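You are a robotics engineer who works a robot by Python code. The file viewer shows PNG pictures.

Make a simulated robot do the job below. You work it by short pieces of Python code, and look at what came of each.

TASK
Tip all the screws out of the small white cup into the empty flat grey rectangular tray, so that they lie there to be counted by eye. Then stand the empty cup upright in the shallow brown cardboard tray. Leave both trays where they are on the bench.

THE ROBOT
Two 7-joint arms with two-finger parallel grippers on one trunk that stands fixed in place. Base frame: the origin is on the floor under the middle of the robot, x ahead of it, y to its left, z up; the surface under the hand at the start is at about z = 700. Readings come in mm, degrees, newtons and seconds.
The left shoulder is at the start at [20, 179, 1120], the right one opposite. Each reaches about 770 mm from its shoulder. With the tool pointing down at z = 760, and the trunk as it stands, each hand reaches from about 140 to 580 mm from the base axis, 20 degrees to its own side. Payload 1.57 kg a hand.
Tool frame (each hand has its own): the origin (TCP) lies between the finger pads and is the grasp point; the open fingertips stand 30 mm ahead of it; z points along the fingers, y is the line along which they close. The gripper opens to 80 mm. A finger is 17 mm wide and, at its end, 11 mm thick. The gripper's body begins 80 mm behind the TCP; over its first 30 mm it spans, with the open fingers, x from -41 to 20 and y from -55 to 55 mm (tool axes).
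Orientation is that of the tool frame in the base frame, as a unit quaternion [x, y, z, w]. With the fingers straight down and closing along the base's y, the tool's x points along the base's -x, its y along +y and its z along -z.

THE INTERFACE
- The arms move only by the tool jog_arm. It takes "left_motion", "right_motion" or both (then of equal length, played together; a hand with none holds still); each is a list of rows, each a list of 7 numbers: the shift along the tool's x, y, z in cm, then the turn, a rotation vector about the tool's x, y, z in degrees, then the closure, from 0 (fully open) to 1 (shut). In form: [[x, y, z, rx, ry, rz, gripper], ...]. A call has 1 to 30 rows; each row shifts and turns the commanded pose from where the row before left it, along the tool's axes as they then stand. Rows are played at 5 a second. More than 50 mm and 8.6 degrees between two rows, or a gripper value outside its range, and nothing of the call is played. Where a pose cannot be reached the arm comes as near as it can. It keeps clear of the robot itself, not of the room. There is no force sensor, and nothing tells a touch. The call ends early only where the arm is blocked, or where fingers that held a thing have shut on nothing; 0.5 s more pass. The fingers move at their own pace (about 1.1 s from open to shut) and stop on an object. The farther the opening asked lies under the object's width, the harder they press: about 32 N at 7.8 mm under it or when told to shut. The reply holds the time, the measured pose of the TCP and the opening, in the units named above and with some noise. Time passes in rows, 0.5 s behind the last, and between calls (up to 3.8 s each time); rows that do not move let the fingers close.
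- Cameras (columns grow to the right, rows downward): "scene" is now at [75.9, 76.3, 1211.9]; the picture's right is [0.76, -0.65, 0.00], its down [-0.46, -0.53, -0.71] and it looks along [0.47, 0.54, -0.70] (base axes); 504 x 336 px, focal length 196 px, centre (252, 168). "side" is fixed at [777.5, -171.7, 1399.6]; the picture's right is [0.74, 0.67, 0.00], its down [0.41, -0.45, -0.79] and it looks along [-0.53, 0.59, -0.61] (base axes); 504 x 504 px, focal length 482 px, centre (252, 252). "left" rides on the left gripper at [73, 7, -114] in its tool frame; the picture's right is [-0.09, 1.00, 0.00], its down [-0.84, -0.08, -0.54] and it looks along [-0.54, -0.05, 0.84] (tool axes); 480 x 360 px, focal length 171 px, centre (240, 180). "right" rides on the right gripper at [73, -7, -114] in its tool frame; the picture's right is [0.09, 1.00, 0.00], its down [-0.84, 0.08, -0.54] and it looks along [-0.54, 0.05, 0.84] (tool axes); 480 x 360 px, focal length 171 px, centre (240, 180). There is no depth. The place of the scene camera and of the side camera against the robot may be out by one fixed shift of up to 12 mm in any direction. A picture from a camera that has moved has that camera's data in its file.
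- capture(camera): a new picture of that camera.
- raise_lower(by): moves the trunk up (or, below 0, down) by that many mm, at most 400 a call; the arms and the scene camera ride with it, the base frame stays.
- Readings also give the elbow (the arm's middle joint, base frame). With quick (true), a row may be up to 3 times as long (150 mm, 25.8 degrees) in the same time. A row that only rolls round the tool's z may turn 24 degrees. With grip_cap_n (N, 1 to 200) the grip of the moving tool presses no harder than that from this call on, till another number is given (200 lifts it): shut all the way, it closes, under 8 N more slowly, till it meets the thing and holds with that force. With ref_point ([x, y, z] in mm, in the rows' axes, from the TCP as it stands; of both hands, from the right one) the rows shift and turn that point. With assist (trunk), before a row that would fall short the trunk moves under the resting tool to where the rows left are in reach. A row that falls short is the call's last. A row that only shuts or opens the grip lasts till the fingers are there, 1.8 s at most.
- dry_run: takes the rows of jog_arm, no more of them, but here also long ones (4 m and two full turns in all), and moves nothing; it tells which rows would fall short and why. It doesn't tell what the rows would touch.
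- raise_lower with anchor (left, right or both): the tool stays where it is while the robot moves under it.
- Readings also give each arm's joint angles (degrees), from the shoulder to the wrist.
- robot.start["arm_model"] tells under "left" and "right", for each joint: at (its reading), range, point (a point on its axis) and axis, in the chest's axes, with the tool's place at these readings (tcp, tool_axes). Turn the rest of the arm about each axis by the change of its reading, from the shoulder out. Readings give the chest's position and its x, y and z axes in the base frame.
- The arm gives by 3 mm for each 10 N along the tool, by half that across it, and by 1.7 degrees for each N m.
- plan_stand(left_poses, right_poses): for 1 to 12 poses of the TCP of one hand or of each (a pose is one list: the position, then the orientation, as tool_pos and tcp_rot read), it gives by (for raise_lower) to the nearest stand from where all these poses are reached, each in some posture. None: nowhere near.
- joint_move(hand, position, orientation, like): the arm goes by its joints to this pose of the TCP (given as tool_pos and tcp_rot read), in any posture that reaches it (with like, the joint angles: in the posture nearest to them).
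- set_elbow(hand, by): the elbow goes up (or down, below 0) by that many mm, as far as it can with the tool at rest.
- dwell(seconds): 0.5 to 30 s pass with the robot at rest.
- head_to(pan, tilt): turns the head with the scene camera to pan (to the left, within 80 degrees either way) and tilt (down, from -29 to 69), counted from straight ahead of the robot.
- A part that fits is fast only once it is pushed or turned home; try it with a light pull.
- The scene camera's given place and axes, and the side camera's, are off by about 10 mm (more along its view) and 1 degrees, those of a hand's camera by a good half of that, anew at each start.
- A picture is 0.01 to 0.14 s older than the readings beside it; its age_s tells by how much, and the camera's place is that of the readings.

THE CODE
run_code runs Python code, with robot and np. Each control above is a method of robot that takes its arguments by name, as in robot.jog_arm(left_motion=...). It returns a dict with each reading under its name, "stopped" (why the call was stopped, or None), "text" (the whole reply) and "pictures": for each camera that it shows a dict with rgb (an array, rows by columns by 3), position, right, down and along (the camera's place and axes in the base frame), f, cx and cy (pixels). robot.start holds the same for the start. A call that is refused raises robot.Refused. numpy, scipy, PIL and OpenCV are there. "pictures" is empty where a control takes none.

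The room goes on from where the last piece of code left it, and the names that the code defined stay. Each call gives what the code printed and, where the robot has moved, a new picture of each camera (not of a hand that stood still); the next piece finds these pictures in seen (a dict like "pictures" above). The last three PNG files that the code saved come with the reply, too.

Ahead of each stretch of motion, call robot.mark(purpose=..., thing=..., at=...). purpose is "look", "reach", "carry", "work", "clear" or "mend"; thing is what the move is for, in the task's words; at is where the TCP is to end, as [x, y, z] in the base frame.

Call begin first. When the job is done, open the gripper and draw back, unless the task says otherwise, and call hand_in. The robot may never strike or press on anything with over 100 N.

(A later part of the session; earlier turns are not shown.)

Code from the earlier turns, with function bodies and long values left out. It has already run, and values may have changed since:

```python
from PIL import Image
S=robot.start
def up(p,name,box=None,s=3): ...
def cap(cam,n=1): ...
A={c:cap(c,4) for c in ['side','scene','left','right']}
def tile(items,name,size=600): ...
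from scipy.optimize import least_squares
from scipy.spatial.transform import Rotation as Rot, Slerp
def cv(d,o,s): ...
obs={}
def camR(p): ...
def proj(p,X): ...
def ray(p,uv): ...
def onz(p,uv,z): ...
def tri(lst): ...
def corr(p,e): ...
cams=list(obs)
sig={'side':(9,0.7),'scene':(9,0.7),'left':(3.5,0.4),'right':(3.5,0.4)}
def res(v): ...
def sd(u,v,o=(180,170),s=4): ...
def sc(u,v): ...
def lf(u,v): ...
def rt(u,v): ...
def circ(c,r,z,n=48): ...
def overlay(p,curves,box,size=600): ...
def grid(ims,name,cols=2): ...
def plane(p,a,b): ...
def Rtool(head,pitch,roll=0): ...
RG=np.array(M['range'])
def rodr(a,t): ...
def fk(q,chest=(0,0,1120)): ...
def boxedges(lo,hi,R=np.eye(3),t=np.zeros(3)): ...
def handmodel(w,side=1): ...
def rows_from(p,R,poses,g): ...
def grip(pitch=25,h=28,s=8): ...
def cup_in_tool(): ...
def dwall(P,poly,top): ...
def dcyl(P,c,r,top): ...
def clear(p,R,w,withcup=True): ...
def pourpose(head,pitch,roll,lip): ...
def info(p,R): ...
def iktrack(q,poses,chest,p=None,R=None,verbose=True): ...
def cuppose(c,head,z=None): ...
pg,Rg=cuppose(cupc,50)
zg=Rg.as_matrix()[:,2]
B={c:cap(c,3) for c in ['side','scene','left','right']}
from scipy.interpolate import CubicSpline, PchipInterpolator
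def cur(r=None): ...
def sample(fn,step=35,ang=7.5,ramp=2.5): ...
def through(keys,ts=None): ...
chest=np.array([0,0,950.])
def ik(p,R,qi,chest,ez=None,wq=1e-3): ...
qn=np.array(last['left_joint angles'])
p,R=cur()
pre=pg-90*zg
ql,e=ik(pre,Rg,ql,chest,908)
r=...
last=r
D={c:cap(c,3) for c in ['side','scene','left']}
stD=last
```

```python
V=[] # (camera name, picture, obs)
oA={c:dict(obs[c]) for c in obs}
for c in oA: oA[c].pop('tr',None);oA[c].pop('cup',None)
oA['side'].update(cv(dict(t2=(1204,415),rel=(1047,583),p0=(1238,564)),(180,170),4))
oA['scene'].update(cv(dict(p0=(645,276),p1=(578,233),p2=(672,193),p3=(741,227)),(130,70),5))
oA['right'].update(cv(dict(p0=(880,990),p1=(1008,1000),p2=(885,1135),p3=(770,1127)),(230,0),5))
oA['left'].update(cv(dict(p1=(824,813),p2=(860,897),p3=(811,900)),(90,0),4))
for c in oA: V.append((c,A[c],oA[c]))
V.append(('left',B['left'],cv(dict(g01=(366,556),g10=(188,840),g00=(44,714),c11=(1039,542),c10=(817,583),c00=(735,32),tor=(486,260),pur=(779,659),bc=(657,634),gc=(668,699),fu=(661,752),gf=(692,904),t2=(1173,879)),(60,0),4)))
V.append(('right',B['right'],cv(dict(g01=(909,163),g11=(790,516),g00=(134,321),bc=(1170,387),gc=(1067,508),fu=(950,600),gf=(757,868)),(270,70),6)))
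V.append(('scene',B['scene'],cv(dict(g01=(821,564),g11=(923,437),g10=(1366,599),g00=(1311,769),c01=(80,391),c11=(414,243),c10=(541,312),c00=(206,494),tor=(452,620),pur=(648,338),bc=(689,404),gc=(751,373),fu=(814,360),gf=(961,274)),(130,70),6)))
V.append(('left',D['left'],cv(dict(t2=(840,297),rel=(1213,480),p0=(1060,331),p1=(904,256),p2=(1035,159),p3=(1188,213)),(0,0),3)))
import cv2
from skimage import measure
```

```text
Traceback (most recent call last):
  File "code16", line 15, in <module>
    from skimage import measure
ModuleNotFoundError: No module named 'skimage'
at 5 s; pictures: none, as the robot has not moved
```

```python
import cv2
def outline(p,box,thr):
    s=8;g=np.array(Image.fromarray(p['rgb']).convert('L').crop(box).resize(((box[2]-box[0])*s,(box[3]-box[1])*s),Image.BICUBIC))
    cs_,_=cv2.findContours((g>thr).astype(np.uint8),cv2.RETR_EXTERNAL,cv2.CHAIN_APPROX_NONE)
    c=max(cs_,key=cv2.contourArea)[:,0];return (c+.5)/s+box[:2]
U=np.c_[np.cos(np.arange(24)*np.pi/12),np.sin(np.arange(24)*np.pi/12)]
SIL=[('side',A['side'],(412,235,446,267),85),('left',A['left'],(312,145,343,175),70),('left',B['left'],(338,172,384,212),68),('left',D['left'],(210,106,266,166),85),('scene',A['scene'],(211,118,230,137),75)]
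SIL=[(c,p,(outline(p,b,t)@U.T).max(0),b) for c,p,b,t in SIL]
names=sorted({n for _,_,o in V for n in o})
X0=np.array([tri([(p,o[n]) for _,p,o in V if n in o]) for n in names])
KN=[] # known points: fingertips
def tip(st,h,y): return Rot.from_quat(st[h+'_tcp_rot']).apply([0,y,30])+st[h+'_tool_pos']
KN+=[('side',A['side'],tip(S,'left',-45),(240+270/5.833,812/5.833)),('side',A['side'],tip(S,'left',45),(240+455/5.833,713/5.833)),('side',A['side'],tip(S,'right',-45),(10+(1005-700)/3.5,80+805/3.5)),('side',A['side'],tip(S,'right',45),(10+(1233-700)/3.5,80+660/3.5))]
def res(v):
    E=dict(zip(cams,v[:24].reshape(4,6)));cp=v[24:30];Xd=dict(zip(names,v[30:].reshape(-1,3)));r=[]
    for c,p,o in V:
        q=corr(p,E[c]);r+=list(((proj(q,np.array([Xd[n] for n in o]))-np.array(list(o.values())))/0.4).ravel())
    pts=np.vstack([circ(cp[:2],cp[4],cp[3],90),circ(cp[:2],cp[5],cp[2],90)])
    for c,p,h,b in SIL: r+=list(((proj(corr(p,E[c]),pts)@U.T).max(0)-h)/0.6)
    for c,p,x,uv in KN: r+=list((proj(corr(p,E[c]),x)-uv)/1.2)
    for c in cams: r+=list(E[c][:3]/sig[c][0])+list(E[c][3:]/sig[c][1])
    return np.array(r)
s=least_squares(res,np.r_[np.zeros(24),487,733,697,743,26,23,X0.ravel()],loss='soft_l1')
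E=dict(zip(cams,s.x[:24].reshape(4,6)));cp=s.x[24:30];X=dict(zip(names,s.x[30:].reshape(-1,3)));sol=s.x
print(s.cost,len(s.fun),cp.round(1),np.sqrt(np.diag(np.linalg.inv(s.jac.T@s.jac)))[24:30].round(1))
for c in cams: print(c,E[c].round(2))
for n in names: print(n,X[n].round(1))
cu=[circ(cp[:2],cp[4],cp[3]),circ(cp[:2],cp[5],cp[2])]
p,R=cur();hm=[R.apply(e)+p for k,v in handmodel(80).items() if k[0]=='f' for e in v]
grid([overlay(corr(D['left'],E['left']),cu+hm,(150,90,330,240),900),overlay(corr(D['side'],E['side']),cu+hm,(350,200,460,290),900)],'a.png')
```

```text
227.6473284288793 366 [492.7 733.1 695.3 741.7  26.8  20.9] [1.6 1.1 2.2 1.9 0.3 0.7]
side [-1.83 -9.23 -4.3  -1.08 -0.37  0.51]
scene [ 3.83 -7.05 -3.23 -0.01  1.84 -0.8 ]
left [ 4.19  5.91 -5.08 -0.04  0.18 -0.45]
right [ 3.59 -2.91 -6.11 -1.39 -0.88 -0.57]
bc [391.  438.4 706.1]
c00 [172.4 493.3 729.5]
c01 [159.5 591.8 729.9]
c10 [359.1 518.2 731.2]
c11 [347.7 616.7 731.2]
fu [468.7 429.4 703.3]
g00 [395.4 117.9 731.5]
g01 [339.  303.6 723.5]
g10 [489.4 147.3 731.3]
g11 [431.7 327.5 730.8]
gc [431.1 438.6 706.3]
gf [593.7 435.3 707.2]
p0 [666.  660.6 699.2]
p1 [666.9 760.3 697.9]
p2 [810.9 763.3 696.9]
p3 [808.4 662.2 698.2]
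pur [413.5 500.5 702.3]
rel [604.8 569.6 715.8]
t2 [608.6 761.1 701.1]
tor [223.6 389.8 700.9]
at 5 s; pictures: a.png
```

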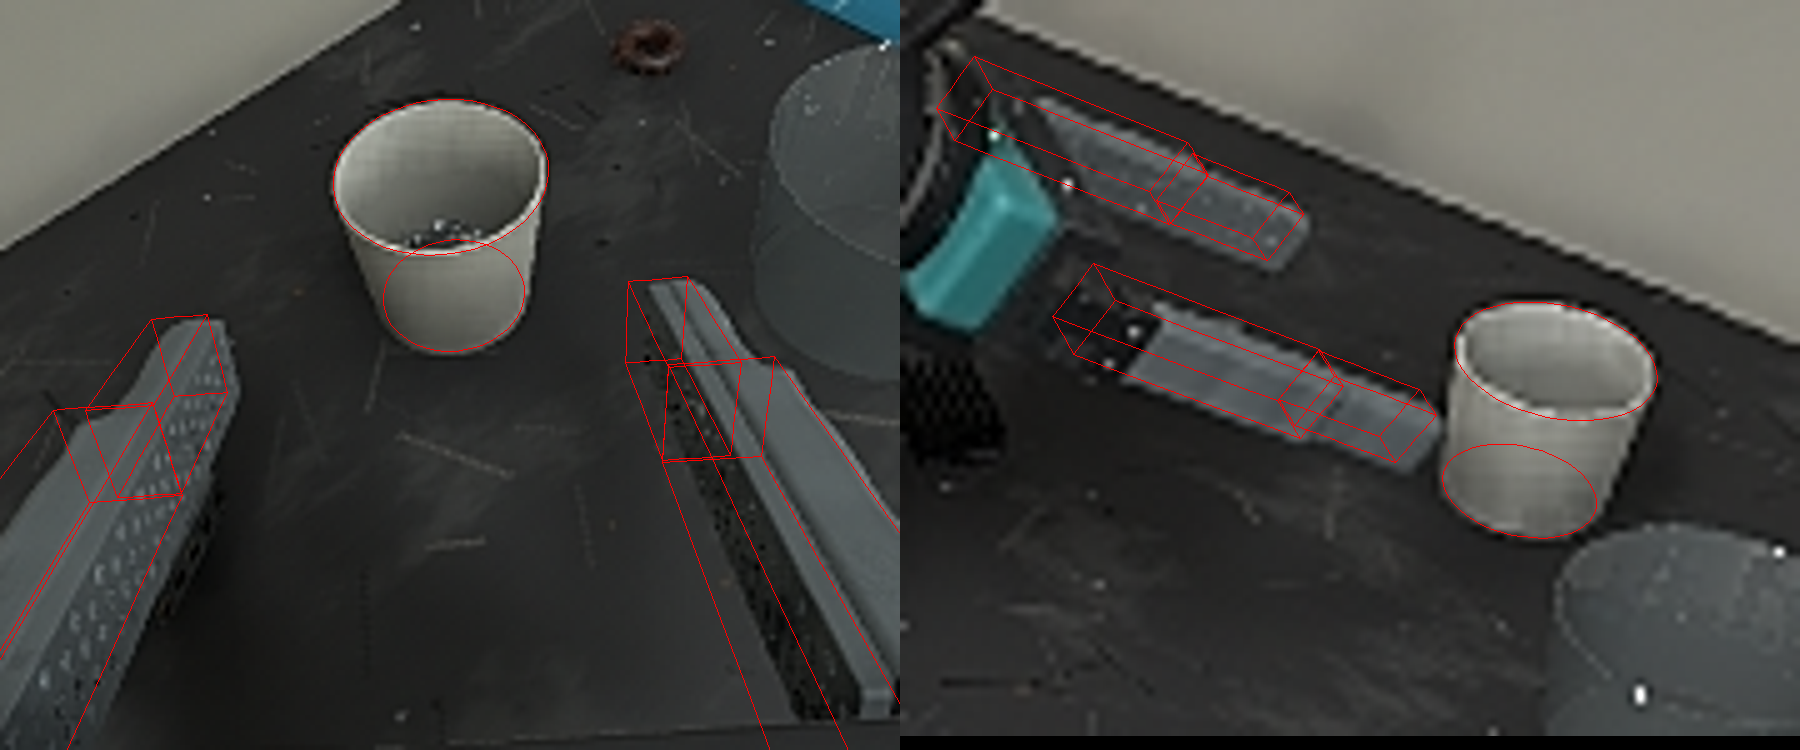

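```python
for c,p,o in V:
    if c=='left': o.pop('g01',None);o.pop('g11',None)
def tp(st,v): return Rot.from_quat(st['left_tcp_rot']).apply(v)+st['left_tool_pos']
KN2=[('left',D['left'],tp(stD,[8.5,-40,30]),(150+224/5,90+318/5)),('left',D['left'],tp(stD,[8.5,40,30]),(150+647/5,90+283/5)),('left',D['left'],tp(stD,[-8.5,-40,30]),(150+241/5,90+388/5))]
KN3=KN+[('side',D['side'],tp(stD,[0,-40,30]),(350+(1296-900)/8.18,200+247/8.18)),('side',D['side'],tp(stD,[0,50,30]),(350+(1428-900)/8.18,200+450/8.18))]
def pj(q,X_,k):
    uv=proj(q,X_);c=np.array([q['cx'],q['cy']]);d=(uv-c)/q['f'];return c+q['f']*d*(1+k[0]+k[1]*(d**2).sum(-1,keepdims=True))
def res(v,show=False,ks=1):
    E=dict(zip(cams,v[:24].reshape(4,6)));cp=v[24:30];K=dict(zip(cams,v[30:38].reshape(4,2)));Xd=dict(zip(names,v[38:].reshape(-1,3)));r=[]
    for c,p,o in V:
        q=corr(p,E[c]);e=pj(q,np.array([Xd[n] for n in o]),K[c])-np.array(list(o.values()));r+=list((e/0.4).ravel())
        if show: print(c,e.std().round(2),[(n,x.round(1).tolist()) for n,x in zip(o,e) if abs(x).max()>0.9])
    pts=np.vstack([circ(cp[:2],cp[4],cp[3],90),circ(cp[:2],cp[5],cp[2],90)])
    for c,p,h,b in SIL:
        e=(pj(corr(p,E[c]),pts,K[c])@U.T).max(0)-h;r+=list(e/0.6)
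        if show: print('sil',c,e.mean().round(2),e.std().round(2))
    for c,p,x,uv in KN3+KN2:
        e=pj(corr(p,E[c]),x,K[c])-uv;r+=list(e/0.9)
        if show: print('kn',c,e.round(1))
    for c in cams: r+=list(E[c][:3]/sig[c][0])+list(E[c][3:]/sig[c][1])+list(K[c]/(0.02*ks))
    return np.array(r)
for ks in [1e-3,1]:
    s=least_squares(res,np.r_[sol[:30],np.zeros(8),sol[30:]],loss='soft_l1',kwargs=dict(ks=ks),x_scale='jac');res(s.x,True,ks)
    E=dict(zip(cams,s.x[:24].reshape(4,6)));cp=s.x[24:30];K=dict(zip(cams,s.x[30:38].reshape(4,2)));X=dict(zip(names,s.x[38:].reshape(-1,3)))
    print(s.cost,len(s.fun),cp.round(1))
    for c in cams: print(c,E[c].round(2),K[c].round(3))
    print({n:X[n].round(1).tolist() for n in names})
```

```text
side 0.35 [('rel', [1.4, -0.3])]
scene 0.29 [('p2', [1.0, -0.3])]
left 5.28 [('p1', [26.3, -5.6]), ('p2', [11.8, -0.2])]
right 0.27 []
left 0.36 [('t2', [-0.2, 1.3])]
right 0.22 []
scene 0.29 []
left 0.15 []
sil side -0.01 0.18
sil left -0.11 0.33
sil left 0.02 0.5
sil left 0.51 1.36
sil scene -0.1 0.21
kn side [-0.1  0.4]
kn side [-0.4  0.8]
kn side [ 1.  -1.3]
kn side [ 0.2 -0.1]
kn side [-0.1  0.1]
kn side [-0.6 -0.3]
kn left [-0.6 -1. ]
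kn left [-2.2 -0.1]
kn left [-0.3  0.4]
198.94168890989118 378 [489.8 732.1 698.4 744.7  26.7  20.8]
side [ 0.79 -9.21 -4.33 -1.   -0.62  0.28] [-0. -0.]
scene [ 8.82 -8.86 -5.9  -0.06  1.46 -1.08] [-0.  0.]
left [ 1.77  6.33 -7.47 -0.06  0.39 -0.71] [-0.  0.]
right [ 2.14  0.45 -7.38 -1.42 -0.67 -0.98] [ 0. -0.]
{'bc': [390.1, 437.2, 709.0], 'c00': [171.5, 490.7, 732.4], 'c01': [158.1, 589.1, 732.7], 'c10': [357.8, 516.6, 734.1], 'c11': [345.8, 615.0, 734.2], 'fu': [467.8, 428.6, 706.2], 'g00': [397.1, 116.9, 734.8], 'g01': [339.2, 294.9, 734.6], 'g10': [490.4, 147.0, 734.4], 'g11': [431.8, 325.8, 734.7], 'gc': [430.2, 437.6, 709.2], 'gf': [592.4, 435.2, 710.3], 'p0': [663.1, 660.6, 702.6], 'p1': [662.9, 759.6, 701.6], 'p2': [806.1, 762.9, 701.2], 'p3': [804.6, 662.6, 702.4], 'pur': [412.2, 499.3, 705.2], 'rel': [602.9, 569.8, 718.7], 't2': [605.2, 760.5, 704.4], 'tor': [223.3, 387.6, 703.6]}
side 0.38 [('rel', [1.6, -0.3])]
scene 0.28 [('p2', [1.0, -0.3])]
left 5.24 [('p1', [26.2, -5.7]), ('p2', [11.6, -0.4])]
right 0.22 []
left 0.35 [('t2', [-0.3, 1.2])]
right 0.19 []
scene 0.27 []
left 0.17 []
sil side -0.02 0.18
sil left -0.11 0.33
sil left 0.06 0.5
sil left 0.47 1.35
sil scene -0.09 0.21
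kn side [0.1 0.4]
kn side [-0.3  0.8]
kn side [ 0.6 -1.1]
kn side [ 0.1 -0.1]
kn side [-0.4  0.1]
kn side [-0.8 -0.5]
kn left [-0.5 -0.8]
kn left [-2.   0.2]
kn left [-0.2  0.6]
193.0278694829087 378 [490.2 733.  697.7 744.1  26.8  20.9]
side [ 0.61 -8.49  3.53 -0.97 -0.64  0.33] [-0.009 -0.009]
scene [ 9.37 -9.27 -5.59 -0.12  1.44 -1.07] [-0.004  0.01 ]
left [ 1.74  5.89 -6.19 -0.13  0.35 -0.74] [-0.008  0.003]
right [ 0.61 -0.33 -7.66 -1.39 -0.45 -0.86] [ 0.01  -0.003]
{'bc': [389.9, 436.7, 709.4], 'c00': [171.6, 490.4, 732.5], 'c01': [158.2, 588.5, 733.3], 'c10': [357.5, 516.5, 734.3], 'c11': [345.5, 615.0, 734.1], 'fu': [467.8, 428.0, 706.3], 'g00': [397.1, 116.2, 735.2], 'g01': [339.2, 294.1, 735.0], 'g10': [490.1, 146.2, 735.1], 'g11': [431.9, 324.8, 735.0], 'gc': [430.1, 437.1, 709.4], 'gf': [592.7, 434.4, 710.1], 'p0': [664.2, 661.1, 701.8], 'p1': [663.6, 760.3, 701.3], 'p2': [808.1, 764.1, 700.1], 'p3': [807.4, 663.7, 700.8], 'pur': [412.2, 499.1, 705.0], 'rel': [603.6, 570.2, 718.0], 't2': [606.4, 761.7, 703.6], 'tor': [223.0, 387.4, 704.0]}
at 5 s; pictures: none, as the robot has not moved
```

```python
oA['left'].pop('p1');oA['left'].pop('p2')
c,p_,h,b=SIL[3];SIL[3]=(c,p_,(outline(p_,b,62)@U.T).max(0)-0.25,b)
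s=least_squares(res,s.x,loss='soft_l1',kwargs=dict(ks=1e-3),x_scale='jac');res(s.x,True,1e-3)
E=dict(zip(cams,s.x[:24].reshape(4,6)));cp=s.x[24:30];X=dict(zip(names,s.x[38:].reshape(-1,3)));sol2=s.x
print(s.cost,len(s.fun),cp.round(1))
for c in cams: print(c,E[c].round(2))
print({n:X[n].round(1).tolist() for n in names})
cu=[circ(cp[:2],cp[4],cp[3]),circ(cp[:2],cp[5],cp[2])]
p,R=cur();hm=[R.apply(e)+p for k,v in handmodel(80).items() if k[0]=='f' for e in v]
grid([overlay(corr(D['left'],E['left']),cu+hm,(150,90,330,240),900),overlay(corr(D['side'],E['side']),cu+hm,(350,200,460,290),900)],'a.png')
C={c:corr(A[c],E[c]) for c in cams}
print('tub rim',tri([(C['side'],sd(1078,425)),(C['scene'],sc(579,268)),(C['right'],rt(1020,922)),(corr(D['left'],E['left']),(1018/3,362/3))]))
print('tub2 rim',tri([(C['side'],sd(868,557)),(C['scene'],sc(652,372)),(C['right'],rt(820,840))]))
print('cup in tool',R.inv().apply(np.r_[cp[:2],cp[2]+30]-p))
```

```text
side 0.38 [('rel', [1.6, -0.3])]
scene 0.28 []
left 0.23 []
right 0.28 []
left 0.35 [('t2', [-0.1, 1.3])]
right 0.22 []
scene 0.29 []
left 0.13 []
sil side 0.01 0.15
sil left -0.09 0.34
sil left 0.07 0.53
sil left 0.08 0.28
sil scene -0.09 0.21
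kn side [0.  0.4]
kn side [-0.3  0.7]
kn side [ 0.9 -1.2]
kn side [ 0.2 -0. ]
kn side [0.  0.1]
kn side [-0.5 -0.3]
kn left [-0.9 -0.9]
kn left [-2.5  0. ]
kn left [-0.5  0.5]
74.29279398481356 374 [489.4 731.7 698.9 745.1  26.6  21.1]
side [ 0.68 -9.22 -3.61 -1.   -0.62  0.27]
scene [ 9.05 -9.25 -6.02 -0.08  1.44 -1.1 ]
left [ 2.25  6.14 -7.5  -0.09  0.3  -0.73]
right [ 2.19  0.64 -7.43 -1.41 -0.66 -1.01]
{'bc': [390.0, 437.0, 709.3], 'c00': [171.5, 490.8, 732.5], 'c01': [158.1, 588.9, 732.9], 'c10': [357.7, 516.5, 734.3], 'c11': [345.7, 614.7, 734.4], 'fu': [467.6, 428.4, 706.6], 'g00': [397.1, 116.9, 735.3], 'g01': [339.2, 294.7, 735.0], 'g10': [490.2, 146.9, 734.9], 'g11': [431.7, 325.6, 735.1], 'gc': [430.1, 437.4, 709.5], 'gf': [592.1, 435.0, 710.7], 'p0': [662.7, 660.6, 702.8], 'p1': [662.4, 759.9, 701.6], 'p2': [805.8, 763.5, 701.1], 'p3': [804.3, 662.8, 702.3], 'pur': [412.1, 499.1, 705.5], 'rel': [602.8, 569.9, 718.8], 't2': [604.9, 760.0, 704.7], 'tor': [223.3, 387.6, 703.7]}
tub rim [570.02215973 648.8323129  750.40557272]
tub2 rim [532.86056006 509.71514265 735.90549274]
cup in tool [ 1.97237192  2.87486592 97.0761947 ]
at 5 s; pictures: a.png
```

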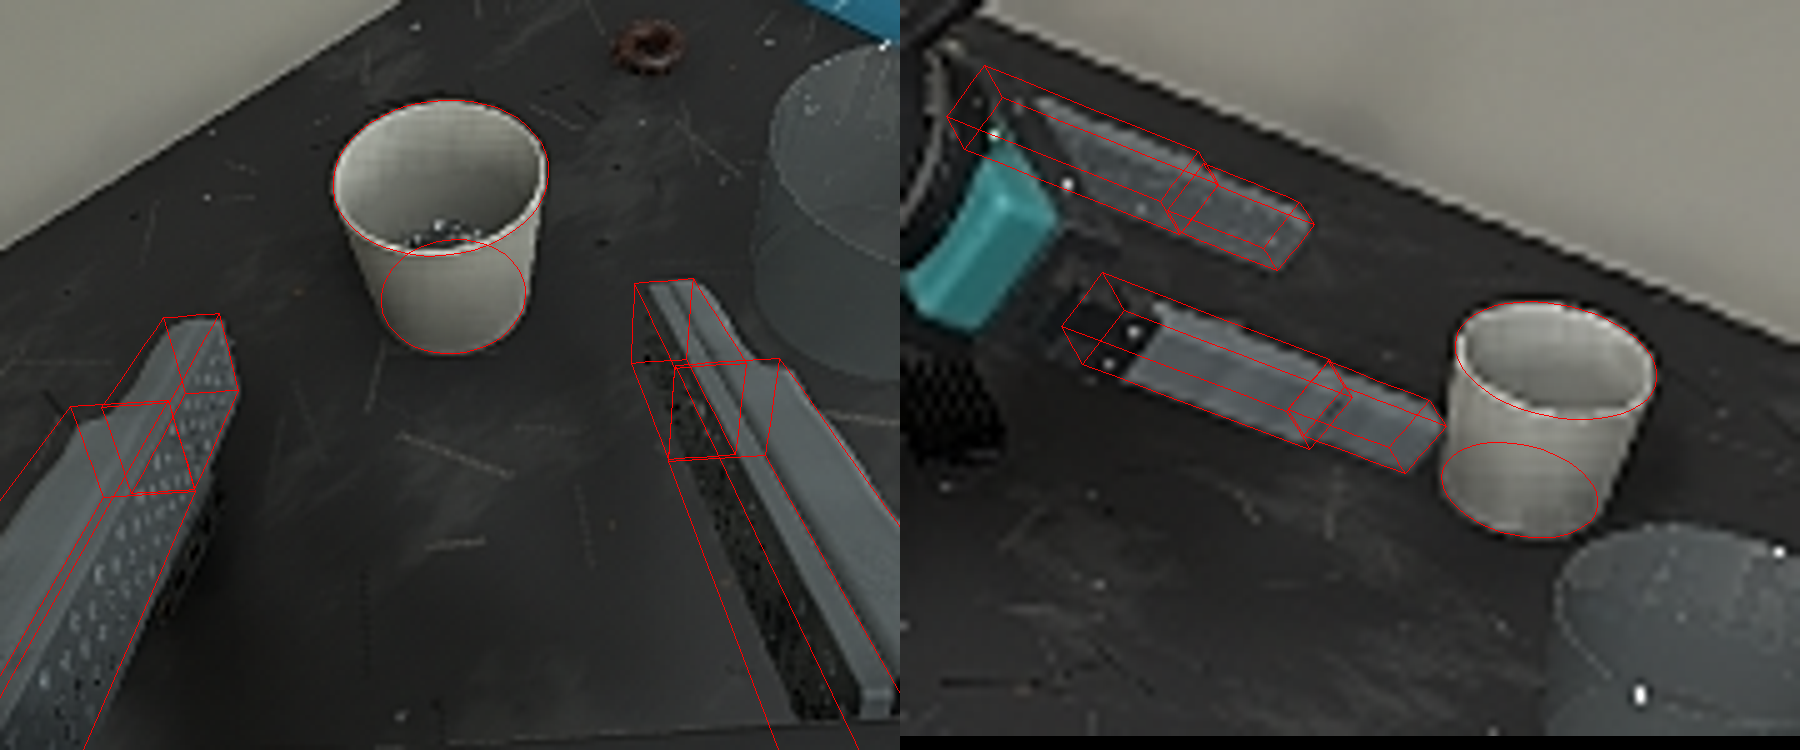

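```python
zt=699.5;cupH,cupR,cupr=46.,26.6,21.1;cupc=np.array([489.0,732.0])
G=np.array([X[k][:2] for k in ('g00','g10','g11','g01')]);CB=np.array([X[k][:2] for k in ('c00','c10','c11','c01')]);gz=cz=735.
gc=G.mean(0);gl=(G[2]+G[3]-G[0]-G[1]);gl/=np.linalg.norm(gl);gs=np.array([gl[1],-gl[0]]);cc=CB.mean(0);cs=CB[2]+CB[3]-CB[0]-CB[1];cs/=np.linalg.norm(cs)
Rct,pct=grip(28,29.5,7);pg,Rg=cuppose(cupc,50)
p,R=cur();path=sample(through([(p,R),(pg,Rg)]),step=20);rows=rows_from(p,R,path,0)
t=robot.dry_run(left_motion=rows)['text'];print(len(rows),t,pg,clear(pg,Rg,80,False)[:4])
if t=='every row is in reach':
    robot.mark(purpose='reach',thing='small white cup',at=[float(x) for x in pg])
    last=robot.jog_arm(left_motion=rows);print(last['text'])
    F={c:cap(c,3) for c in ['side','left']};stF=last
    p,R=cur();hm=[R.apply(e)+p for k,v in handmodel(80).items() if k[0]=='f' for e in v]
    grid([overlay(corr(F['left'],E['left']),cu,(165,110,315,235),900),overlay(corr(F['side'],E['side']),cu+hm,(360,200,470,290),900)],'a.png')
```

```text
7 every row is in reach [485.02716559 727.26536032 732.28630094] [(11.2, 'f+', 'table'), (11.2, 'f-', 'table'), (17.2, 'f+', 'tub'), (31.6, 'body', 'table')]
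clock: 7.3
left_tool_pos: [484.9, 728.3, 731.8]
left_tcp_rot: [0.778, 0.362, 0.466, -0.217]
left_gripper_width: 79.9
left_joint angles: [45.6, 59.0, -25.0, 38.7, 26.4, -31.0, -143.9]
left_elbow: [151.9, 421.3, 856.4]
right_tool_pos: [399.4, 36.4, 895.0]
right_tcp_rot: [0.0, 1.0, 0.001, 0.0]
right_gripper_width: 79.8
right_joint angles: [99.0, 8.8, -70.8, 81.0, -84.0, 111.6, -105.2]
right_elbow: [309.3, -197.9, 1006.6]
left joints allow a turn about the tool's z of: [40.0, -360.0]
trunk travel left (down, up): [-3.0, 567.0]
chest position: [0.1, -0.3, 949.3]
chest axes: [[1.0, 0.0, 0.0], [0.0, 1.0, 0.0], [0.0, 0.0, 1.0]]
head pan, tilt: [49.2, 44.7]
at 7 s; pictures: scene, left, side, a.png
```

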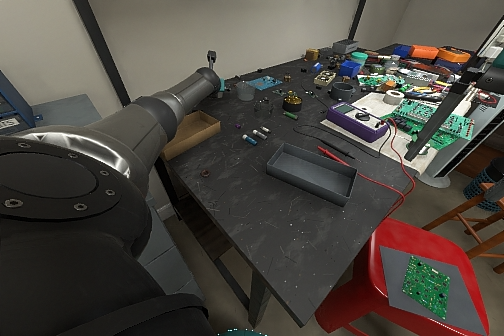

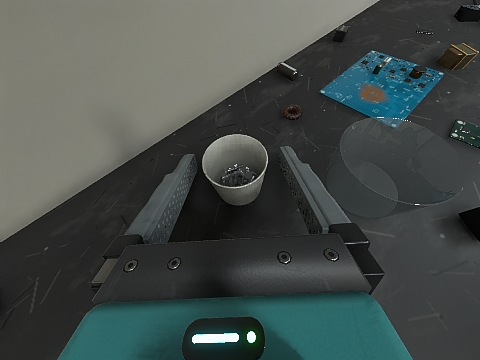

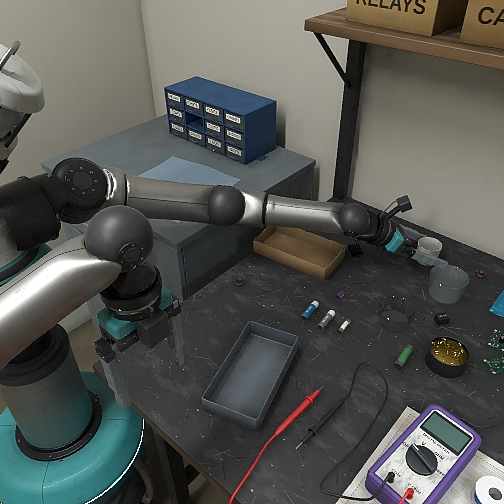

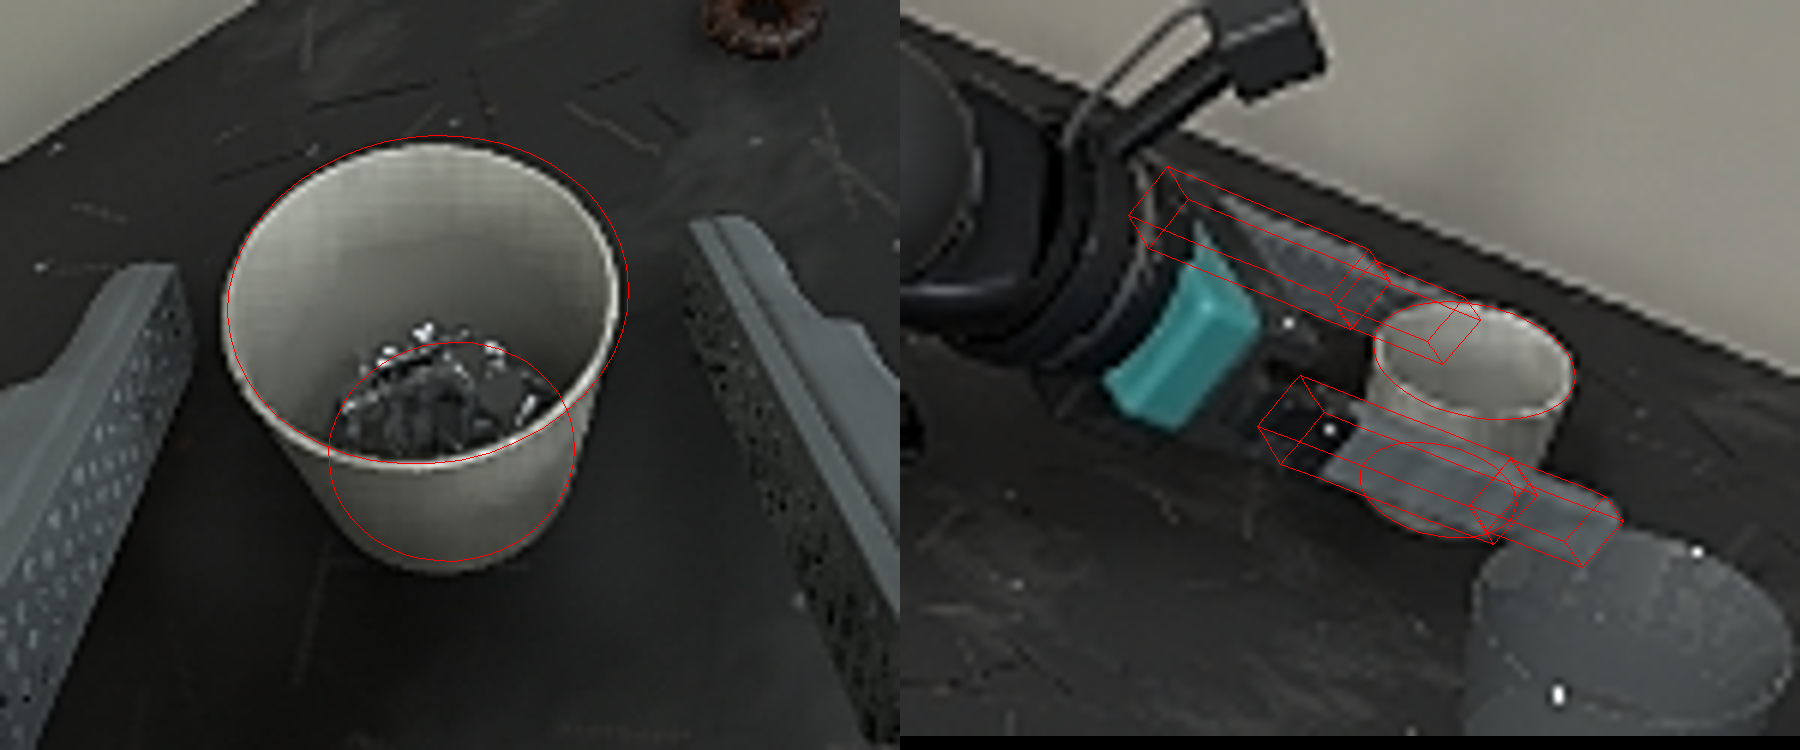

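```python
last=robot.jog_arm(left_motion=[[0,0,0,0,0,0,1]],grip_cap_n=10);print(last['text'])
H={c:cap(c,3) for c in ['side','left']};stH=last
p,R=cur();w=last['left_gripper_width'];hm=[R.apply(e)+p for k,v in handmodel(w).items() if k[0]=='f' for e in v]
grid([overlay(corr(H['left'],E['left']),cu,(165,110,315,235),900),overlay(corr(H['side'],E['side']),cu+hm,(360,200,470,290),900)],'a.png')
for lift in [80,100,120]:
  for hd in [-28,-20]:
    seq=[cuppose((460,450),15,zt+90),cuppose(gc-30*gl,hd,zt+60)]
    seq+=[pourpose(hd,pi,ro,np.r_[gc-15*gl,zt+h]) for pi,ro,h in [(32,-80,46),(32,-125,30),(22,-152,30),(14,-168,46)]]
    seq+=[pourpose(hd,28,-90,np.r_[gc-15*gl,zt+70]),cuppose((410,330),5,zt+70),cuppose((350,490),50,zt+70),cuppose(cc+5*cs,92,zt+60),cuppose(cc+5*cs,92,zt+2)]
    seq+=[(seq[-1][0]-40*seq[-1][1].as_matrix()[:,2]+[0,0,90],seq[-1][1])]
    print(lift,hd,robot.dry_run(left_motion=rows_from(p,R,[(a-[0,0,lift],b) for a,b in seq],1))['text'])
iktrack(last['left_joint angles'],seq,(0,0,1050))
```

```text
clock: 9.9
left_tool_pos: [484.9, 728.2, 731.7]
left_tcp_rot: [0.778, 0.362, 0.466, -0.217]
left_gripper_width: 49.7
left_joint angles: [45.5, 59.0, -25.0, 38.7, 26.4, -31.0, -143.8]
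left_elbow: [151.9, 421.3, 856.4]
right_tool_pos: [399.4, 36.4, 894.9]
right_tcp_rot: [0.0, 1.0, 0.001, 0.0]
right_gripper_width: 79.8
right_joint angles: [99.0, 8.8, -70.8, 81.0, -84.0, 111.6, -105.2]
right_elbow: [309.3, -197.9, 1006.6]
left joints allow a turn about the tool's z of: [40.0, -360.0]
trunk travel left (down, up): [-3.0, 567.0]
chest position: [0.1, -0.3, 949.3]
chest axes: [[1.0, 0.0, 0.0], [0.0, 1.0, 0.0], [0.0, 0.0, 1.0]]
head pan, tilt: [49.2, 44.7]
80 -28 every row is in reach
80 -20 every row is in reach
100 -28 every row is in reach
100 -20 every row is in reach
120 -28 every row is in reach
120 -20 every row is in reach
[454. 448. 822.] [-32.  84.   9. 112.   9. -35. -97.] elb [  31.  469. 1014.] wr [275. 400. 921.] err 0.1 951
[418. 195. 792.] [   3.   68.  -30.  131.    9.  -36. -126.] elb [ 50. 443. 927.] wr [244. 258. 891.] err 0.1 927
[414. 183. 768.] [ -9.  44. -11. 129.  25. -48. -81.] elb [ 16. 379. 836.] wr [246. 244. 879.] err 0.0 836
[418. 198. 762.] [-11.  30.   1. 127.  34. -54. -57.] elb [ -0. 325. 797.] wr [251. 259. 874.] err 0.0 797
[413. 210. 763.] [-17.  21.   9. 125.  45. -43. -49.] elb [-34. 287. 783.] wr [230. 276. 842.] err 0.1 783
[406. 214. 777.] [-21.  17.  13. 124.  56. -36. -47.] elb [-51. 272. 782.] wr [215. 283. 828.] err 0.1 782
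[415. 187. 795.] [-11.  40.  -4. 132.  29. -48. -77.] elb [  7. 366. 825.] wr [241. 251. 894.] err 0.0 783
[404. 329. 802.] [ -31.   71.    5.  131.    1.  -45. -108.] elb [ -5. 455. 954.] wr [219. 313. 901.] err 0.1 829
[346. 485. 802.] [-30.  59.  14. 127.  -4. -77. -99.] elb [-28. 432. 910.] wr [227. 343. 901.] err 0.1 910
[258. 552. 792.] [ -16.   51.   10.  116.  -11. -108.  -90.] elb [ -2. 409. 870.] wr [264. 366. 891.] err 0.1 870
[258. 552. 734.] [ -15.   47.    4.  108.  -15. -101.  -84.] elb [ -4. 395. 854.] wr [264. 366. 833.] err 0.1 854
[259. 516. 843.] [  -5.   37.   15.  125.  -26. -115. -113.] elb [ 26. 361. 821.] wr [266. 331. 942.] err 0.1 821
at 10 s; pictures: scene, left, side, a.png
```

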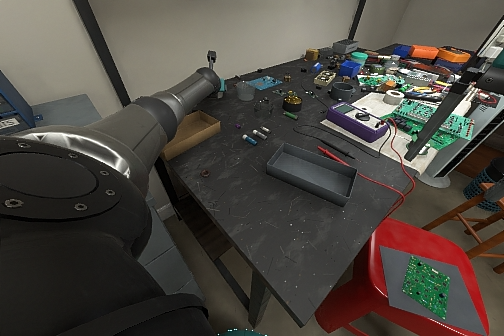

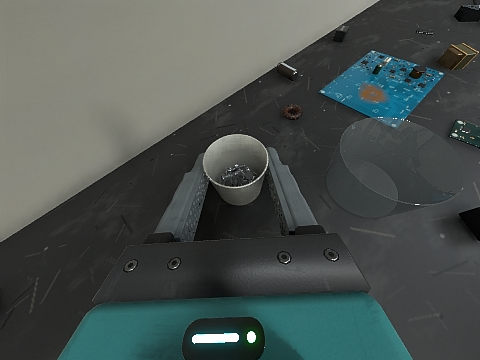

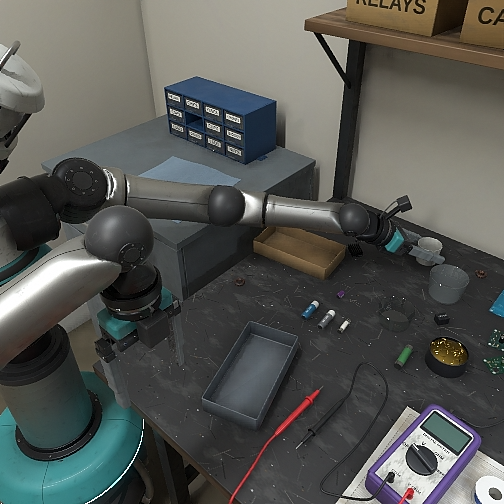

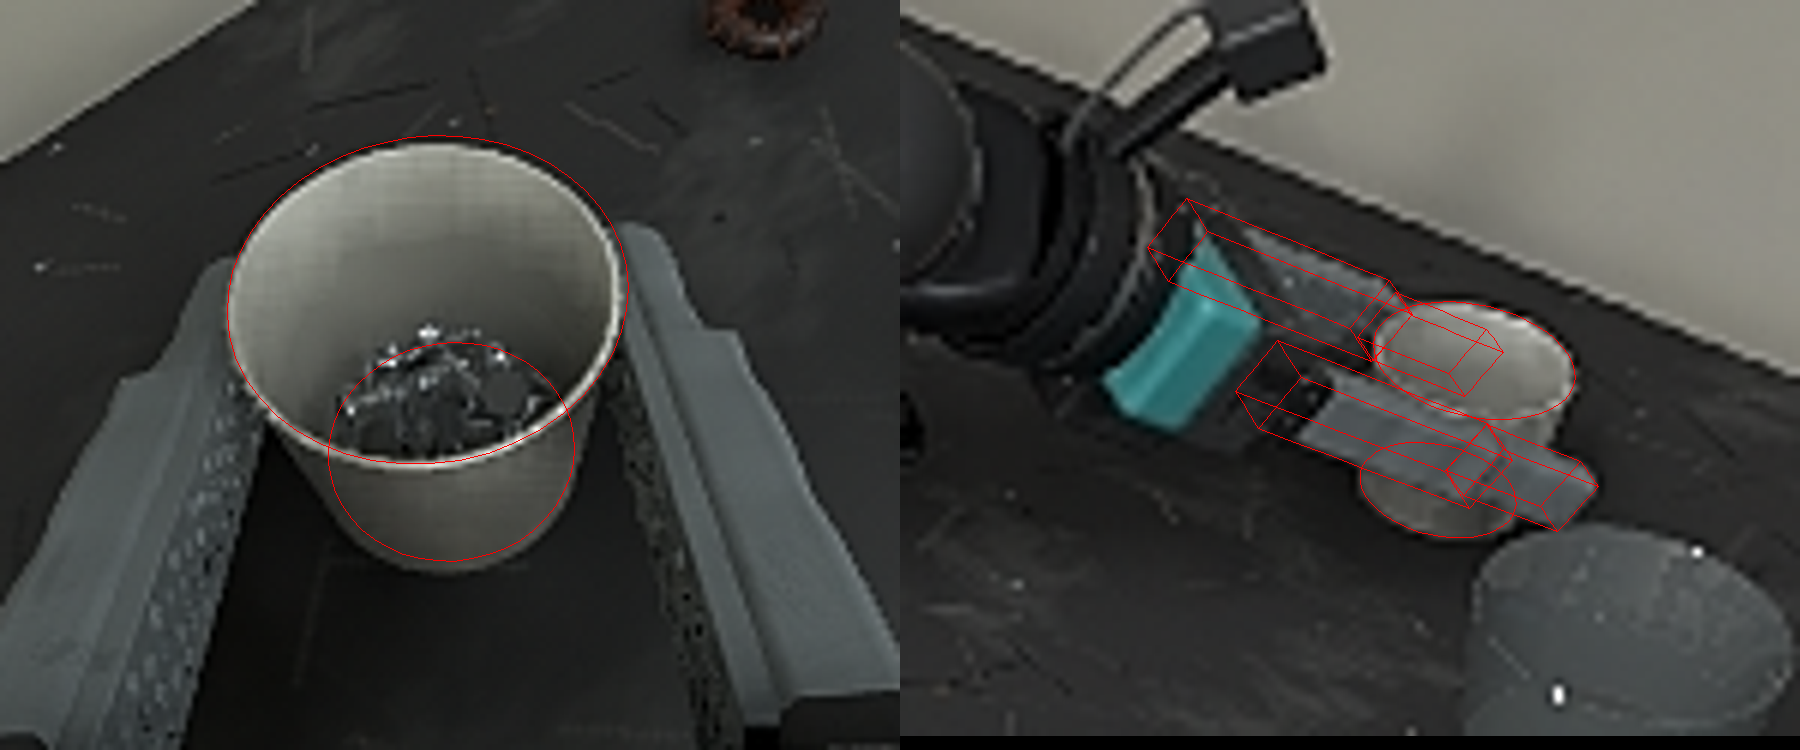

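```python
for lift in [130,160]:
    print(lift,robot.dry_run(left_motion=rows_from(p,R,[(a-[0,0,lift],b) for a,b in seq],1))['text'])
    iktrack(last['left_joint angles'],seq,(0,0,950+lift))
print('cab front',tri([(C['side'],(177.1,244.9)),(C['scene'],(533/3,733/3)),(corr(B['scene'],E['scene']),(130+135/6,70+765/6))]))
```

```text
130 every row is in reach
[454. 448. 822.] [ -18.   77.   -4.  109.    6.  -34. -102.] elb [  26.  462. 1006.] wr [275. 400. 921.] err 0.1 979
[418. 195. 792.] [   0.   64.  -32.  126.    5.  -33. -126.] elb [ 45. 435. 939.] wr [244. 258. 891.] err 0.1 939
[414. 183. 768.] [-10.  42. -12. 125.  24. -43. -84.] elb [  7. 368. 857.] wr [246. 244. 879.] err 0.0 857
[418. 198. 762.] [-13.  28.   0. 122.  34. -48. -61.] elb [ -9. 315. 823.] wr [251. 259. 874.] err 0.0 823
[413. 210. 763.] [-18.  21.   7. 120.  47. -37. -54.] elb [-39. 285. 814.] wr [230. 276. 842.] err 0.1 814
[406. 214. 777.] [-22.  19.  10. 119.  61. -29. -53.] elb [-55. 278. 815.] wr [215. 283. 828.] err 0.1 814
[415. 187. 795.] [-13.  37.  -5. 128.  28. -43. -81.] elb [ -4. 354. 846.] wr [241. 251. 894.] err 0.0 816
[404. 329. 802.] [ -27.   65.   -1.  127.   -3.  -42. -110.] elb [-11. 443. 957.] wr [219. 313. 901.] err 0.1 849
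[346. 485. 802.] [ -27.   53.   10.  123.   -9.  -73. -101.] elb [-34. 413. 913.] wr [227. 343. 901.] err 0.1 913
[258. 552. 792.] [ -14.   43.   10.  112.  -18. -103.  -93.] elb [ -5. 383. 872.] wr [264. 366. 891.] err 0.1 872
[258. 552. 734.] [-14.  40.   5. 103. -22. -95. -86.] elb [ -5. 368. 858.] wr [264. 366. 833.] err 0.1 858
[259. 516. 843.] [ -10.   42.   11.  122.  -21. -114. -102.] elb [ 10. 377. 865.] wr [265. 331. 942.] err 0.2 859
160 every row is in reach
[454. 448. 822.] [ -14.   70.   -7.  105.    3.  -32. -107.] elb [  22.  451. 1002.] wr [275. 400. 921.] err 0.1 1002
[418. 195. 792.] [  -1.   60.  -33.  122.    0.  -29. -126.] elb [ 40. 425. 952.] wr [244. 258. 891.] err 0.1 952
[414. 183. 768.] [-12.  39. -13. 120.  23. -38. -87.] elb [  1. 358. 879.] wr [246. 244. 879.] err 0.0 879
[418. 198. 762.] [-14.  26.  -1. 117.  34. -43. -65.] elb [-14. 308. 850.] wr [251. 259. 874.] err 0.0 850
[413. 210. 763.] [-19.  21.   5. 114.  50. -31. -59.] elb [-40. 287. 845.] wr [230. 276. 842.] err 0.1 845
[406. 214. 777.] [-22.  22.   5. 113.  68. -22. -60.] elb [-54. 292. 851.] wr [215. 283. 828.] err 0.2 845
[415. 187. 795.] [-14.  35.  -6. 123.  27. -38. -85.] elb [-12. 343. 870.] wr [241. 251. 894.] err 0.0 851
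[404. 329. 802.] [ -25.   59.   -5.  123.   -7.  -38. -113.] elb [-18. 428. 960.] wr [219. 313. 901.] err 0.1 872
[346. 485. 802.] [ -25.   46.    9.  118.  -14.  -68. -104.] elb [-39. 390. 916.] wr [227. 343. 901.] err 0.1 916
[258. 552. 792.] [-13.  36.  12. 107. -25. -96. -95.] elb [ -5. 354. 877.] wr [264. 366. 891.] err 0.1 877
[258. 552. 734.] [-12.  33.   7.  97. -29. -89. -88.] elb [ -3. 339. 866.] wr [264. 366. 833.] err 0.1 866
[259. 516. 843.] [ -11.   35.   11.  119.  -27. -108. -103.] elb [  4. 352. 874.] wr [265. 331. 942.] err 0.1 867
cab front [ 95.77830234 327.75062853 775.05131685]
at 10 s; pictures: scene, side
```

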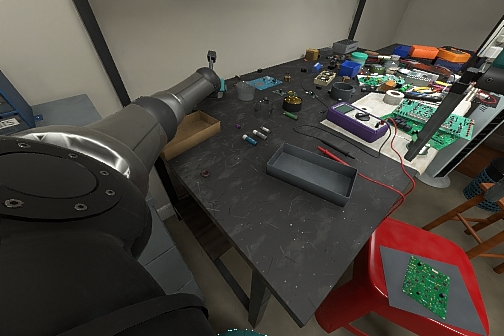

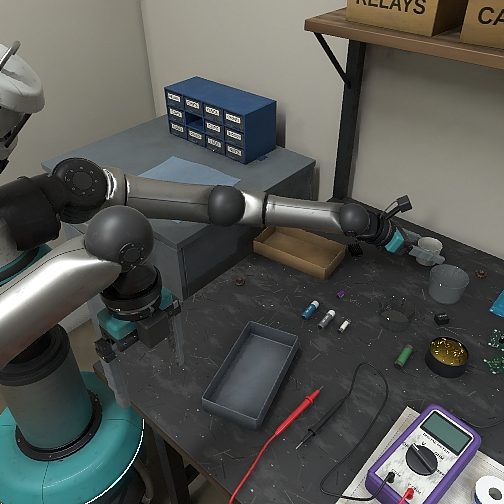

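```python
pH,RH=cur(stH)
Z=Rot.from_euler('z',50,degrees=True)
print('measured grip',Z.inv().apply(pH-np.r_[489.0,731.6,zt]),pct)
pct=Z.inv().apply(pH-np.r_[489.0,731.6,zt]);pct[1]=0
hd=-24
over=cuppose(gc-35*gl,hd,zt+55)
robot.mark(purpose='carry',thing='small white cup',at=[float(x) for x in over[0]])
last=robot.raise_lower(by=160);print(last['text'])
I={c:cap(c,3) for c in ['side','left']};stI=last
def cupcurves(st):
    p,R=cur(st);rim,bot,_=cup_in_tool();return [R.apply(rim)+p,R.apply(bot)+p]
grid([overlay(corr(I['left'],E['left']),cupcurves(last),(165,110,315,235),900),overlay(corr(I['side'],E['side']),cupcurves(last),(380,130,490,220),900)],'a.png')
```

```text
measured grip [-5.23998031  0.95530434 32.2       ] [-6.18063315  0.         32.78630094]
clock: 12.4
left_tool_pos: [486.0, 727.9, 891.7]
left_tcp_rot: [0.778, 0.362, 0.466, -0.217]
left_gripper_width: 49.4
left_joint angles: [45.1, 59.0, -24.5, 39.1, 26.1, -31.2, -143.8]
left_elbow: [151.2, 423.6, 1014.5]
right_tool_pos: [399.6, 36.5, 1054.6]
right_tcp_rot: [0.0, 1.0, 0.001, 0.0]
right_gripper_width: 79.8
right_joint angles: [98.4, 8.6, -70.2, 80.9, -84.6, 112.0, -105.1]
right_elbow: [305.2, -195.9, 1162.4]
trunk travel left (down, up): [-163.0, 407.0]
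chest position: [0.2, 0.8, 1108.1]
chest axes: [[1.0, 0.0, 0.0], [0.0, 1.0, 0.0], [0.0, 0.0, 1.0]]
head pan, tilt: [49.2, 44.7]
at 12 s; pictures: scene, right, left, side, a.png
```

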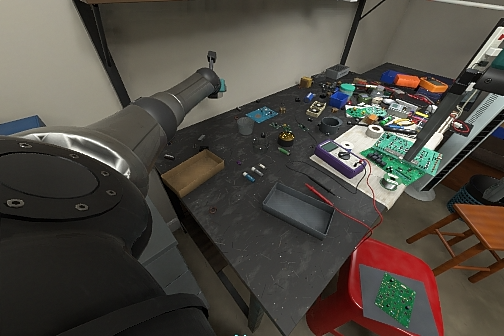

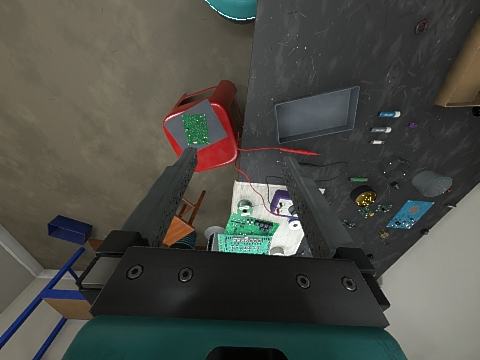

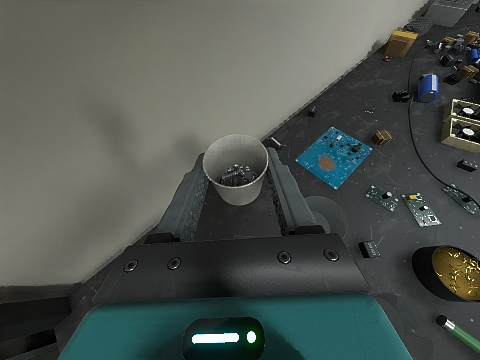

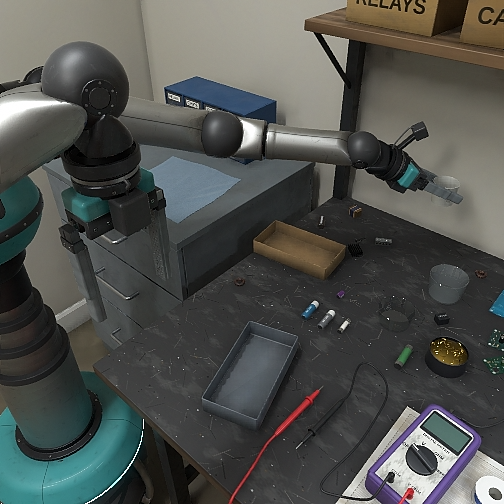

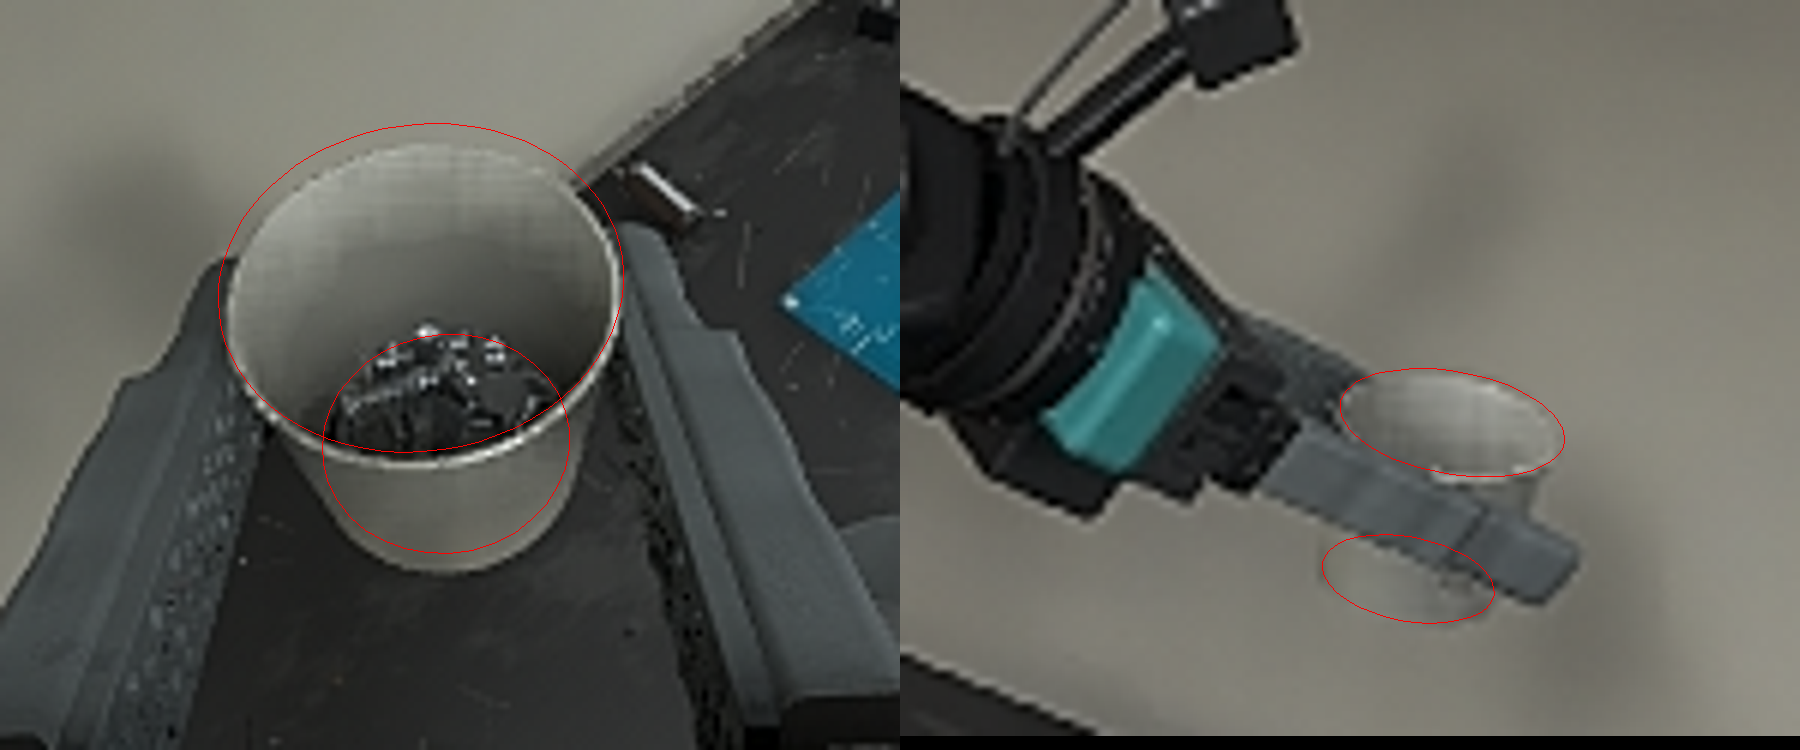

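```python
#        u   head pitch roll along  lat  lip height
KEY=np.array([[0,-12,31,-40,22,3,74],
[1,-14,35,-75,16,3,46],
[2,-18,37,-102,14,3,31],
[3,-24,35,-126,10,3,26],
[4,-30,29,-146,-5,3,26],
[5,-35,21,-160,-20,3,32],
[6,-38,13,-170,-26,3,50]],float)
KP=PchipInterpolator(KEY[:,0],KEY[:,1:])
def pour(u):
    h,pi,ro,al,la,z=KP(u);return pourpose(h,pi,ro,np.r_[gc+al*gl+la*gs,zt+z])
for u in np.arange(0,6.01,.5):
    a,b=pour(u);print(u,a.round(),info(a,b),clear(a,b,50)[:3])
p,R=cur()
keys=[(p,R),cuppose((450,490),19,zt+118),cuppose((418,300),-7,zt+75),pour(0)]
path=sample(through(keys),step=38,ang=7);rows=rows_from(p,R,path,1)
for a,b in path: print(a.round(),info(a,b)[0],clear(a,b,50)[0])
print(len(rows),robot.dry_run(left_motion=rows_from(p,R,path+[pour(u) for u in range(1,7)],1))['text'])
chest=np.array(last['chest position'])
iktrack(last['left_joint angles'],keys[1:]+[pour(u) for u in range(1,7)],chest)
```

```text
0.0 [402. 213. 778.] (35, 83) [(19.8, 'cup', 'grey'), (30.6, 'f-', 'grey'), (37.7, 'f-', 'table')]
0.5 [406. 211. 771.] (50, 88) [(17.7, 'f-', 'grey'), (18.4, 'cup', 'grey'), (25.3, 'f-', 'table')]
1.0 [409. 211. 765.] (63, 93) [(10.7, 'f-', 'grey'), (18.0, 'f-', 'table'), (20.5, 'cup', 'grey')]
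1.5 [411. 214. 761.] (73, 97) [(7.3, 'f-', 'grey'), (14.3, 'f-', 'table'), (23.8, 'cup', 'grey')]
2.0 [412. 217. 758.] (82, 101) [(6.4, 'f-', 'grey'), (11.1, 'f-', 'table'), (24.6, 'cup', 'grey')]
2.5 [413. 220. 757.] (91, 106) [(7.7, 'f-', 'grey'), (10.9, 'f-', 'table'), (22.9, 'cup', 'grey')]
3.0 [414. 222. 758.] (99, 110) [(8.9, 'f-', 'grey'), (13.1, 'f-', 'table'), (20.6, 'f+', 'grey')]
3.5 [415. 220. 759.] (107, 114) [(9.7, 'f-', 'grey'), (17.3, 'f-', 'table'), (19.6, 'f+', 'grey')]
4.0 [416. 216. 759.] (114, 117) [(9.8, 'f-', 'grey'), (18.8, 'f+', 'grey'), (21.6, 'f-', 'table')]
4.5 [417. 212. 761.] (121, 120) [(11.6, 'f-', 'grey'), (19.7, 'f+', 'grey'), (20.5, 'cam', 'grey')]
5.0 [417. 209. 765.] (127, 123) [(15.0, 'cam', 'grey'), (15.9, 'f-', 'grey'), (22.1, 'cam', 'table')]
5.5 [417. 207. 771.] (133, 126) [(11.3, 'cam', 'grey'), (15.4, 'cam', 'table'), (22.0, 'f-', 'grey')]
6.0 [416. 208. 781.] (138, 129) [(8.4, 'cam', 'grey'), (13.5, 'cam', 'table'), (32.7, 'f-', 'grey')]
[484. 713. 890.] 0 (114.7, 'cup', 'tub')
[479. 684. 885.] 0 (106.5, 'cup', 'tub')
[472. 648. 879.] 0 (100.2, 'cup', 'tub')
[466. 612. 873.] 0 (98.9, 'cup', 'tub')
[460. 576. 867.] 0 (102.7, 'cup', 'tub2')
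[454. 540. 860.] 0 (91.9, 'cup', 'tub2')
[448. 504. 853.] 0 (85.1, 'cup', 'tub2')
[441. 468. 846.] 0 (83.4, 'cup', 'tub2')
[435. 432. 838.] 0 (91.2, 'cup', 'tub2')
[429. 396. 830.] 0 (80.5, 'cup', 'grey')
[422. 360. 822.] 0 (56.6, 'cup', 'grey')
[416. 325. 813.] 0 (46.0, 'cup', 'grey')
[412. 294. 805.] 2 (37.2, 'cup', 'grey')
[409. 274. 799.] 8 (33.3, 'cup', 'grey')
[407. 256. 794.] 15 (31.9, 'f-', 'grey')
[405. 240. 788.] 21 (32.0, 'f-', 'grey')
[403. 226. 783.] 27 (27.0, 'cup', 'grey')
[402. 217. 780.] 32 (22.0, 'cup', 'grey')
[402. 213. 778.] 35 (19.8, 'cup', 'grey')
19 every row is in reach
[445. 488. 850.] [ -26.   77.    5.  105.    7.  -32. -102.] elb [  17.  464. 1038.] wr [270. 428. 948.] err 0.1 1007
[413. 301. 807.] [ -21.   68.  -11.  121.   -5.  -28. -111.] elb [  5. 448. 992.] wr [229. 323. 905.] err 0.1 992
[402. 213. 778.] [ -14.   48.  -17.  125.    5.  -38. -100.] elb [ -3. 392. 908.] wr [226. 250. 886.] err 0.1 908
[409. 211. 765.] [-13.  40. -11. 122.  19. -43. -85.] elb [ -5. 363. 881.] wr [242. 253. 885.] err 0.0 881
[412. 217. 758.] [-13.  36.  -5. 119.  31. -45. -74.] elb [ -5. 349. 870.] wr [253. 269. 885.] err 0.0 870
[414. 222. 758.] [-13.  34.  -1. 115.  45. -43. -68.] elb [ -8. 344. 868.] wr [257. 292. 878.] err 0.0 868
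[416. 216. 759.] [-14.  33.   1. 111.  61. -38. -67.] elb [-11. 340. 865.] wr [257. 308. 861.] err 0.1 865
[417. 209. 765.] [-14.  32.   3. 106.  82. -36. -76.] elb [-12. 334. 862.] wr [257. 321. 840.] err 0.1 862
[416. 208. 781.] [-14.  28.   7. 102.  98. -40. -84.] elb [-15. 320. 853.] wr [254. 334. 828.] err 0.1 853
at 12 s; pictures: scene, side
```

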